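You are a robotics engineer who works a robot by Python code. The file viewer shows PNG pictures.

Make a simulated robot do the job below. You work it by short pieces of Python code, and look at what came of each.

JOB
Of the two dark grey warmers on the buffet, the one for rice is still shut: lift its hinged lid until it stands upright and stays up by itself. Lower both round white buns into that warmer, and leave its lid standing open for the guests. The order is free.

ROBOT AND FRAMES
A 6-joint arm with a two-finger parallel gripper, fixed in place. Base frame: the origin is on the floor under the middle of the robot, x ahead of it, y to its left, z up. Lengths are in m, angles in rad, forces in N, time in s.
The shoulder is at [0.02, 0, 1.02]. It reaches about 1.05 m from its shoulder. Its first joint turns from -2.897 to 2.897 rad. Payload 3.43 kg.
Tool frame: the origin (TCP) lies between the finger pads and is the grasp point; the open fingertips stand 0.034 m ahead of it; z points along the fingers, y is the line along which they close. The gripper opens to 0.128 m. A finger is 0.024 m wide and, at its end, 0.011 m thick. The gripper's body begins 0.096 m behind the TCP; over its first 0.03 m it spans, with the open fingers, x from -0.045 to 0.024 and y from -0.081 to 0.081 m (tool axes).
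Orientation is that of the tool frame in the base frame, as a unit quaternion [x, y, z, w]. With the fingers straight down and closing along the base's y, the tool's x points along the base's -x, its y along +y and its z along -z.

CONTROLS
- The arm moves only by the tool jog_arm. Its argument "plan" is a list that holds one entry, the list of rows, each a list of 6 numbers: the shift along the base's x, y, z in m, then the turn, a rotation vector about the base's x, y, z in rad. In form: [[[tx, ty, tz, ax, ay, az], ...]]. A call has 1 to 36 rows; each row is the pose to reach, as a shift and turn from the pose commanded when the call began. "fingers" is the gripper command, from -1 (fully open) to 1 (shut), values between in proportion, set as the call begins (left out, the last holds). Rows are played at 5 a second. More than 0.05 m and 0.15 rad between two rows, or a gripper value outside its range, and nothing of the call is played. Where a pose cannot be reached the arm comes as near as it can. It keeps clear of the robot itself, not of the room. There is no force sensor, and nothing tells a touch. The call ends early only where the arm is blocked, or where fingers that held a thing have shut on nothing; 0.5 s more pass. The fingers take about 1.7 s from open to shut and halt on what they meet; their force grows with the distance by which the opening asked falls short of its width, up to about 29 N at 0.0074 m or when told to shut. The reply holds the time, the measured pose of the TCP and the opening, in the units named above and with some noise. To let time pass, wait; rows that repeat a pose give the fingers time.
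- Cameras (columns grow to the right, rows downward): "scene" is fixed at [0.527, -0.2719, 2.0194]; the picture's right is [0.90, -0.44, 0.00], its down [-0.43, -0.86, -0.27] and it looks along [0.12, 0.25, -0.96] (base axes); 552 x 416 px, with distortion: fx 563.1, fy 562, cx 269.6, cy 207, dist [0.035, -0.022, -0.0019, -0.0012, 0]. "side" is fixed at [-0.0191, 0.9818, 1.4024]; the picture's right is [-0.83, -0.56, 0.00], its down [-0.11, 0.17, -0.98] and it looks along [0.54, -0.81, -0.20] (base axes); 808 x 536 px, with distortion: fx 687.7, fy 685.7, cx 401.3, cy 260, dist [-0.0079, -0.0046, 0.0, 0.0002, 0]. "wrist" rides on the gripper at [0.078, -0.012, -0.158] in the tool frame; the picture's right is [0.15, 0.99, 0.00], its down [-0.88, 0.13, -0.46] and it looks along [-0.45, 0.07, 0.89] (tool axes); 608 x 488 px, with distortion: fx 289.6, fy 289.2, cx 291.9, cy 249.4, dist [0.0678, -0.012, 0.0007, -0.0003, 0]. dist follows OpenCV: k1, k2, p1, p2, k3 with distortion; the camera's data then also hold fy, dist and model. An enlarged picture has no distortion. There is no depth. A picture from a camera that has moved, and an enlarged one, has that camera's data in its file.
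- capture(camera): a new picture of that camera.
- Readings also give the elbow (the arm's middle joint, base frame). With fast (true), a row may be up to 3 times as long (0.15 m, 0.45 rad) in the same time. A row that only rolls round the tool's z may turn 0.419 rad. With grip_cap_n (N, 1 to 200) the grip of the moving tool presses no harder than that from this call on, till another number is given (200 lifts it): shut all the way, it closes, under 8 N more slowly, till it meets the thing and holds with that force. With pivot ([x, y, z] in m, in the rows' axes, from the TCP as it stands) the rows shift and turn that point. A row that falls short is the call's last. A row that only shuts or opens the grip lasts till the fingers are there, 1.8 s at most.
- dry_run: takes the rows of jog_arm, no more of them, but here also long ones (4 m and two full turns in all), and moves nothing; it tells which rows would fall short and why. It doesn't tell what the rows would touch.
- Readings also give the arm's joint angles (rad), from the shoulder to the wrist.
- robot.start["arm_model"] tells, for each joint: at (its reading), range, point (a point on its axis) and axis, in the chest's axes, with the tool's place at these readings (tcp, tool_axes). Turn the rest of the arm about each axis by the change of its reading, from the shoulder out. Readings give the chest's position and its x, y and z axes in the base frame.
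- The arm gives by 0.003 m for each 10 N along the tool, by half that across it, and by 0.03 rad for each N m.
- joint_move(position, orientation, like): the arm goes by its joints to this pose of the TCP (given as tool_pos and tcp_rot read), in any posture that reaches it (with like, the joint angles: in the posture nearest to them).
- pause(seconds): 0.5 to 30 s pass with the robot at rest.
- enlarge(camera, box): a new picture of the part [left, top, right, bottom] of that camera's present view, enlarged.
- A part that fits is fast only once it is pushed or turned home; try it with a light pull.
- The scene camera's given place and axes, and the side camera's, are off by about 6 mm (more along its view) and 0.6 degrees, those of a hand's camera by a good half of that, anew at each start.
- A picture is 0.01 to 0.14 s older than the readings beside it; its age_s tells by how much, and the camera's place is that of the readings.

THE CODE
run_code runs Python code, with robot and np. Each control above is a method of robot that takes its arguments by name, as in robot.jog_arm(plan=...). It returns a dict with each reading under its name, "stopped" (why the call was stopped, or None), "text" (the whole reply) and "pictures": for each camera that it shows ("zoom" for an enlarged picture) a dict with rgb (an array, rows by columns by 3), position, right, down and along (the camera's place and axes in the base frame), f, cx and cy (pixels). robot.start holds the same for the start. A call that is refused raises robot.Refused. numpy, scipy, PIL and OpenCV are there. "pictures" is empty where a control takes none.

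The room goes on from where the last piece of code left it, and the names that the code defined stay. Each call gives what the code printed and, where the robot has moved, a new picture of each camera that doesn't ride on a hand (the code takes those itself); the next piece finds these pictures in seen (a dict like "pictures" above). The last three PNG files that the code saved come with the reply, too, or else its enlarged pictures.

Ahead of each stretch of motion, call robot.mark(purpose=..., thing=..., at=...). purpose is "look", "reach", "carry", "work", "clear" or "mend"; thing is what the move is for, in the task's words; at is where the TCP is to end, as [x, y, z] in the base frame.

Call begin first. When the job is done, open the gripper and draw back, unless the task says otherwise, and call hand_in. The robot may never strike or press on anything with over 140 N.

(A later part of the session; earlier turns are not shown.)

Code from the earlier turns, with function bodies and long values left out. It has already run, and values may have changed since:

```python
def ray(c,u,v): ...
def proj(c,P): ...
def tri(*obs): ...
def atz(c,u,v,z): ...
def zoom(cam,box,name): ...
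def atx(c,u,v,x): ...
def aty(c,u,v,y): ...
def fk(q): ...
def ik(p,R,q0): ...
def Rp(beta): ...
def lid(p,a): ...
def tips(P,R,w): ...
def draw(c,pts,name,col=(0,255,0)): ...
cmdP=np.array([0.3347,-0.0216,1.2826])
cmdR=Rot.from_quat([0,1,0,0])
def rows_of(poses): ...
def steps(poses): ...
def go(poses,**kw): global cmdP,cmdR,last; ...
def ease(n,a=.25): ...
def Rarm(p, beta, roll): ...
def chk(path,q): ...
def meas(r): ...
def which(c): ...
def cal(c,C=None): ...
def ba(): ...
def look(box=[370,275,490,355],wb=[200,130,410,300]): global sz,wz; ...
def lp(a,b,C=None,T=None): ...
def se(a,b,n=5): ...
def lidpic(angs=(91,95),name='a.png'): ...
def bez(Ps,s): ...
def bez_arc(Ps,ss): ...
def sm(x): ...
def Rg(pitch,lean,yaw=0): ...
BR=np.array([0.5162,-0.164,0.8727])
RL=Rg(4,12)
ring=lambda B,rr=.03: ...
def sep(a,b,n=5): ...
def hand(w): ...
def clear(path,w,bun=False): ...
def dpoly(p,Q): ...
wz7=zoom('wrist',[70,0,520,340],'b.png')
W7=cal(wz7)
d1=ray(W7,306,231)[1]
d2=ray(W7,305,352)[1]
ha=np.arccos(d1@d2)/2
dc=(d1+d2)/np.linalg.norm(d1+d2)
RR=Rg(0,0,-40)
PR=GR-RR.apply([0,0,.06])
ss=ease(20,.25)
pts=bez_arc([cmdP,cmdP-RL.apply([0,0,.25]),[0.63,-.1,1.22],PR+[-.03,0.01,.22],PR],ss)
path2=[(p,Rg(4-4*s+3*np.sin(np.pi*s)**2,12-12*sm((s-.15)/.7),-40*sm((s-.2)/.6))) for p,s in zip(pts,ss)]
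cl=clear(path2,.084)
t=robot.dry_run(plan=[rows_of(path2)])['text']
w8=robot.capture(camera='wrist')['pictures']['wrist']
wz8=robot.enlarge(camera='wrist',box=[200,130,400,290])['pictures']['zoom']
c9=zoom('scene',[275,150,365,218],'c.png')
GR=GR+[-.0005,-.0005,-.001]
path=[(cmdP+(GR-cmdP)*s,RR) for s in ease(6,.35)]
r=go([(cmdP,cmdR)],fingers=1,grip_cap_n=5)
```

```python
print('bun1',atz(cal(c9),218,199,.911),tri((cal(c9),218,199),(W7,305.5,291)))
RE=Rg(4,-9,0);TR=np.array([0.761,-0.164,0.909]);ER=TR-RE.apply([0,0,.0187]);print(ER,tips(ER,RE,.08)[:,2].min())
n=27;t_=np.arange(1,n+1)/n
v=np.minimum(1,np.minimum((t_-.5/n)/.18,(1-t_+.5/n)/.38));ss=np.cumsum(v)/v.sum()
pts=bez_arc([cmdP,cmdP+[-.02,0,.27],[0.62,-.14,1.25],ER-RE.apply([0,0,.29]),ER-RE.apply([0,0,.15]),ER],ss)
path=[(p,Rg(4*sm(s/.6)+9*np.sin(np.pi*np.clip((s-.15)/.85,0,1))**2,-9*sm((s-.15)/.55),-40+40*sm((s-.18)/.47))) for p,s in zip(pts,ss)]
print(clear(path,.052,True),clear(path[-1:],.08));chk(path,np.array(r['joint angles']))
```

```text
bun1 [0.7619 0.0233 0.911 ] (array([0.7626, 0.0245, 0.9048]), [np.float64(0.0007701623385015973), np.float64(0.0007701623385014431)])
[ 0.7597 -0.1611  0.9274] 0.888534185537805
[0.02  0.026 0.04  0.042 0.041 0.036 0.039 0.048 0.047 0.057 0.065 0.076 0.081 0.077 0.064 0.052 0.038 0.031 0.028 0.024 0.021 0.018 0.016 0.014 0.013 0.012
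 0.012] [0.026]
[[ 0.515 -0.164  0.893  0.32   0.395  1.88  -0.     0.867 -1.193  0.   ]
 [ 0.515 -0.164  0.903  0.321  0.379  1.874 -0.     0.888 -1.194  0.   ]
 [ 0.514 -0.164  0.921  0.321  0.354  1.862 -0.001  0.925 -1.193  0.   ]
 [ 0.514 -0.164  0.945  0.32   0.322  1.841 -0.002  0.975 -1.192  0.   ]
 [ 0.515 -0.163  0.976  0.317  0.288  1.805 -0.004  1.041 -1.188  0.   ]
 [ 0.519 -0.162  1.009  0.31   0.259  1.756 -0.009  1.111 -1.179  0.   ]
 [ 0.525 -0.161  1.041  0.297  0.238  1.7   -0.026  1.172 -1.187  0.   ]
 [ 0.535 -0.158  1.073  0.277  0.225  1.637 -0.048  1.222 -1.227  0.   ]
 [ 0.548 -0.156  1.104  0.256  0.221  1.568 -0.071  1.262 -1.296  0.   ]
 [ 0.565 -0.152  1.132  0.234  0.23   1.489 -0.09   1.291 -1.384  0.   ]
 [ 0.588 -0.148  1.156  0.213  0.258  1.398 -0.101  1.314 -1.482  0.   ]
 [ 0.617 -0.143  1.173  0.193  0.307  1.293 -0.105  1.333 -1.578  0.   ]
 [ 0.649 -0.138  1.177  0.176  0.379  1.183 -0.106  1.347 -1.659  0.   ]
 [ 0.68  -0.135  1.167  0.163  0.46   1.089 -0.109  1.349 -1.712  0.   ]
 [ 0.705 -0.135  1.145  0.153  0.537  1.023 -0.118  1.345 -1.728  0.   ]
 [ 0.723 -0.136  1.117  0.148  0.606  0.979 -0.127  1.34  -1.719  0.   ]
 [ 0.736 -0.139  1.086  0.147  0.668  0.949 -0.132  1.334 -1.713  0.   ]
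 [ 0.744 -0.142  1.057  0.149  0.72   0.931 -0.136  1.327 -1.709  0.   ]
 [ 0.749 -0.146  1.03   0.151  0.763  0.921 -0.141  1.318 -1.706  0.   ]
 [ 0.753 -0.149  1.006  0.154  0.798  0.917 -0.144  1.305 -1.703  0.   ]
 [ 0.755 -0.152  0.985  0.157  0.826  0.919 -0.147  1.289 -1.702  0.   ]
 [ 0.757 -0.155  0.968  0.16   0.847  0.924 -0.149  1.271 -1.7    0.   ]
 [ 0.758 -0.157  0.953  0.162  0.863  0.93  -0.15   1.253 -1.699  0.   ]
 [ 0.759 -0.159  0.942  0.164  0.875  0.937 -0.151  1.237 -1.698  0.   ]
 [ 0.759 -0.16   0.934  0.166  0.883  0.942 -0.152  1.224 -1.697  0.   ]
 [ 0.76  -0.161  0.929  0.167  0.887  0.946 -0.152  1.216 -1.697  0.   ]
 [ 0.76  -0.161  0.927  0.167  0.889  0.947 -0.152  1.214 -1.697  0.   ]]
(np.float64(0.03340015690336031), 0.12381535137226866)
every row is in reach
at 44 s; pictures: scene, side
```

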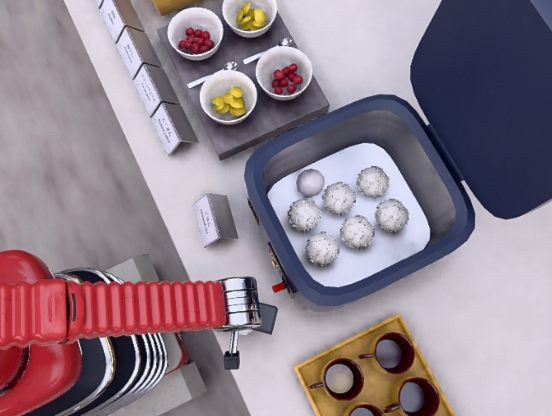

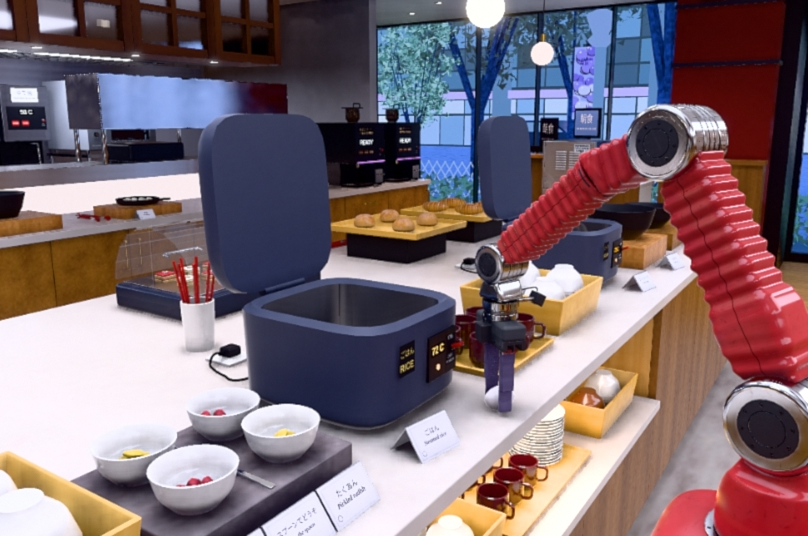

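```python
RE=Rg(1,-7,0);TR=np.array([0.761,-0.165,0.9085]);ER=TR-RE.apply([0,0,.0187]);print(ER,tips(ER,RE,.08)[:,2].min())
pts=bez_arc([cmdP,cmdP+[-.02,0,.27],[0.62,-.14,1.22],ER-RE.apply([0,0,.27]),ER-RE.apply([0,0,.15]),ER],ss)
path=[(p,Rg(1*sm(s/.6)+9*np.sin(np.pi*np.clip((s-.15)/.85,0,1))**2,-7*sm((s-.15)/.55),-40+40*sm((s-.18)/.47))) for p,s in zip(pts,ss)]
cl=clear(path,.052,True);print(cl,clear(path[-1:],.08),steps(path));assert cl.min()>.009
t=robot.dry_run(plan=[rows_of(path)])['text'];assert 'every row' in t,t
robot.mark(purpose='carry',thing='right round white bun',at=[float(x) for x in ER])
r=go(path)
look([240,200,460,360],[70,0,520,340])
```

```text
[ 0.7607 -0.1627  0.9271] 0.8909704863925414
[0.02  0.026 0.039 0.042 0.041 0.037 0.037 0.048 0.041 0.048 0.053 0.062 0.066 0.066 0.059 0.046 0.031 0.026 0.023 0.021 0.018 0.016 0.014 0.013 0.012 0.012
 0.011] [0.026] (np.float64(0.032348142180874694), 0.12068224492813484)
time: 49.7
tool_pos: [0.7606, -0.1624, 0.9277]
tcp_rot: [0.707, -0.704, 0.05, 0.038]
grip_width: 0.0499
joint angles: [0.178, 0.944, 0.0, 0.834, -0.122, 1.326, -1.724]
elbow: [0.3611, -0.0603, 1.2222]
joints allow a turn about the tool's z of: [4.712, -1.222]
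chest position: [0.0008, -0.0005, 1.0197]
chest axes: [[1.0, 0.0, -0.0005], [0.0, 1.0, 0.0], [0.0005, 0.0, 1.0]]
stopped None err [-0.0001  0.0003  0.0006] [-0.0024  0.0006  0.0031]
at 50 s; pictures: scene, side, a.png, b.png
```

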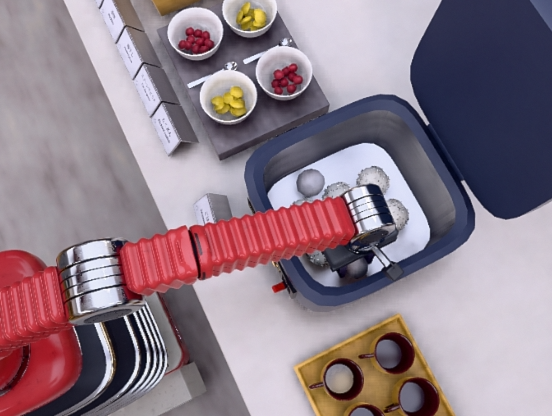

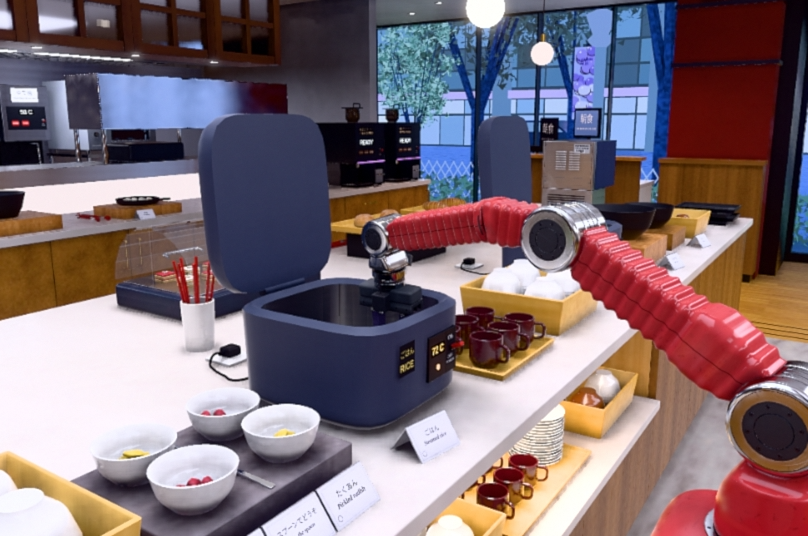

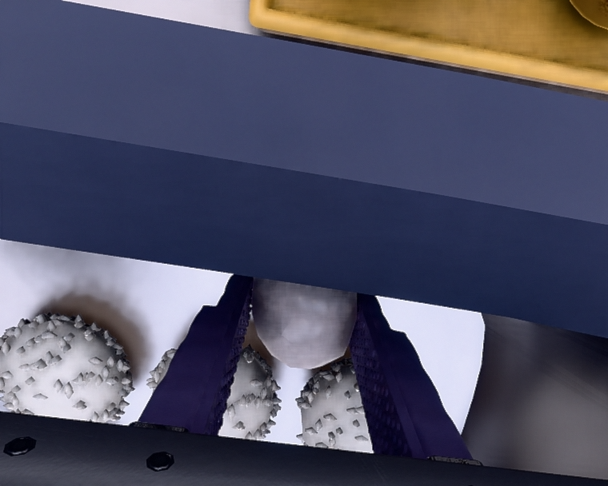

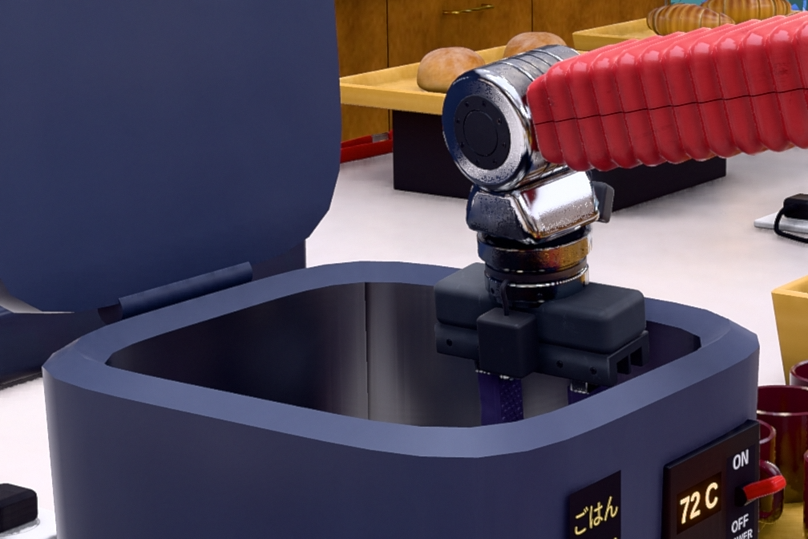

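```python
PF=np.array([0.50,-0.10,1.22])
ss=ease(16,.28);pts=bez_arc([cmdP,cmdP-RE.apply([0,0,.24]),[0.68,-.12,1.22],PF],ss)
path=[(p,Rg(1-s+8*np.sin(np.pi*s)**2,-7*(1-sm((s-.3)/.7)),0)) for p,s in zip(pts,ss)]
cl=clear(path,.084);print(cl,steps(path));assert cl.min()>.018
t=robot.dry_run(plan=[rows_of(path)])['text'];assert 'every row' in t,t
robot.mark(purpose='clear',thing='right round white bun',at=[float(x) for x in PF])
r=go([(cmdP,cmdR)],fingers=1-2*0.084/0.128)
assert r['grip_width']>.075
r=go(path)
lidpic();zoom('scene',[235,105,485,315],'b.png');zoom('side',[360,270,490,400],'c.png')
```

```text
[0.026 0.028 0.03  0.033 0.037 0.035 0.04  0.063 0.092 0.117 0.136 0.142 0.146 0.152 0.157 0.159] (np.float64(0.04028871226673305), 0.044072024386069546)
time: 50.6
tool_pos: [0.7611, -0.1623, 0.9273]
tcp_rot: [0.707, -0.704, 0.05, 0.039]
grip_width: 0.0836
joint angles: [0.178, 0.946, 0.0, 0.829, -0.124, 1.328, -1.724]
elbow: [0.3591, -0.0584, 1.2177]
joints allow a turn about the tool's z of: [4.712, -1.222]
chest position: [0.0007, -0.0005, 1.0197]
chest axes: [[1.0, 0.0, -0.0005], [0.0, 1.0, 0.0], [0.0005, 0.0, 1.0]]
stopped None err [0.0004 0.0004 0.0002] [-0.0038  0.002   0.003 ]
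time: 54.1
tool_pos: [0.4982, -0.0997, 1.2206]
tcp_rot: [0.708, -0.706, 0.0, -0.002]
grip_width: 0.0836
joint angles: [0.208, 0.126, 0.0, 1.386, 0.002, 1.627, -1.777]
elbow: [0.1074, -0.0187, 1.407]
joints allow a turn about the tool's z of: [4.712, -1.222]
chest position: [0.0005, -0.0005, 1.0197]
chest axes: [[1.0, 0.0, -0.0002], [0.0, 1.0, 0.0], [0.0002, 0.0, 1.0]]
stopped None err [-0.0018  0.0003  0.0006] [ 0.0028 -0.0028  0.0028]
at 54 s; pictures: scene, side, a.png, b.png, c.png
```

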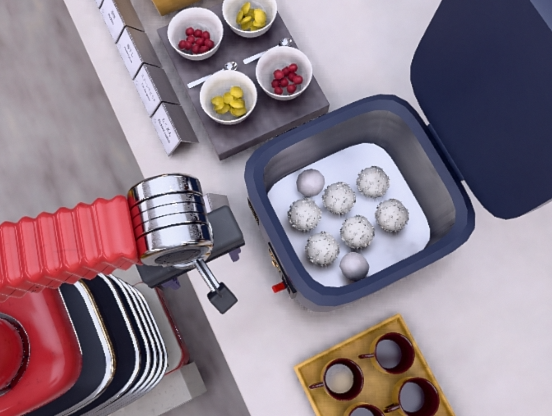

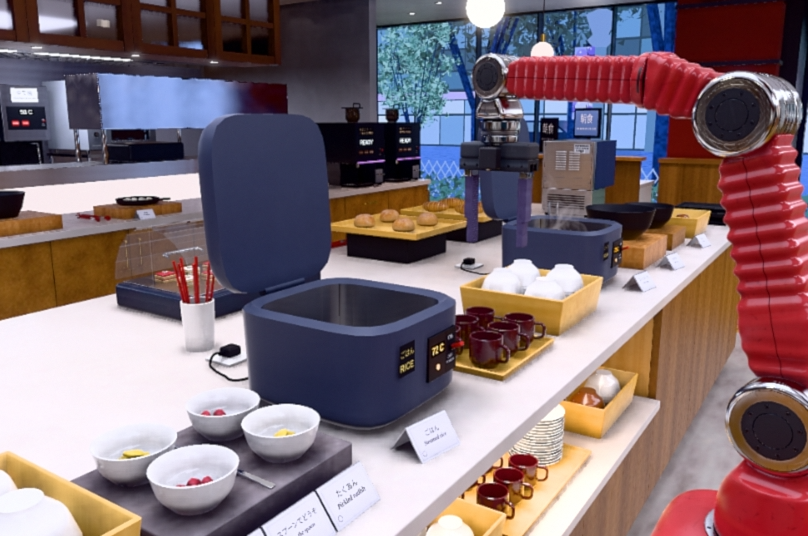

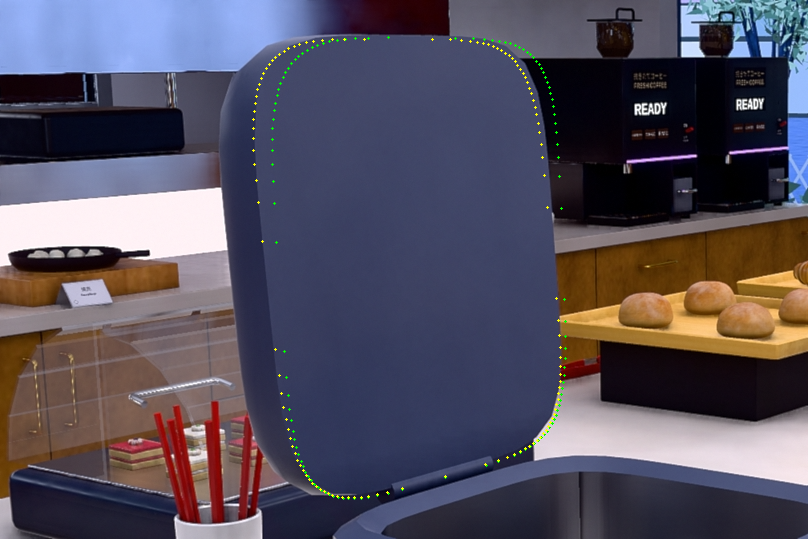

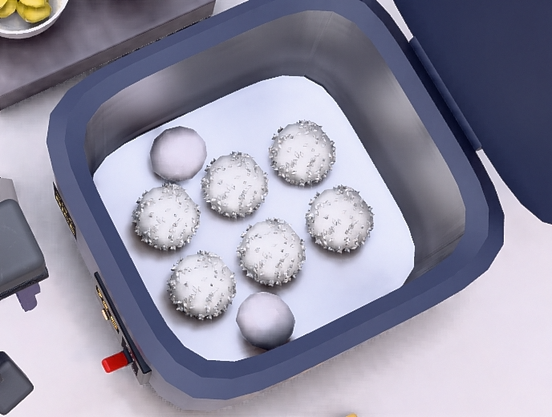

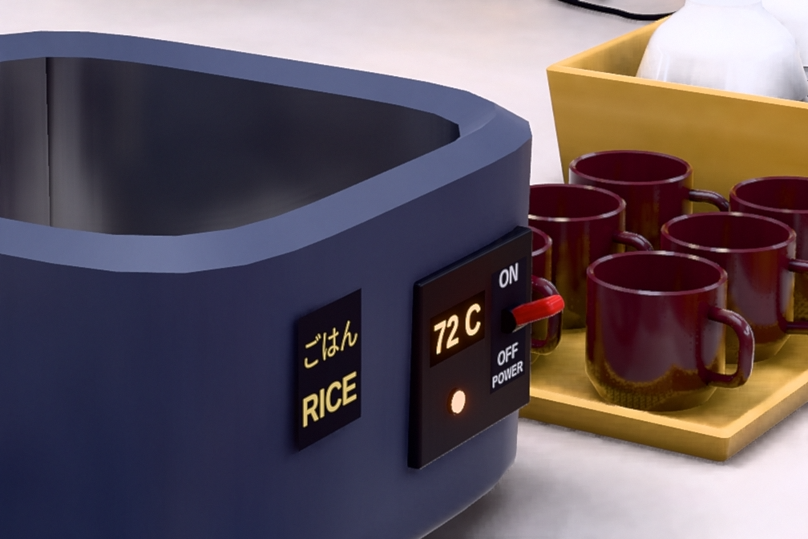

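Request:
hand_in()

```text
Handed in.
```

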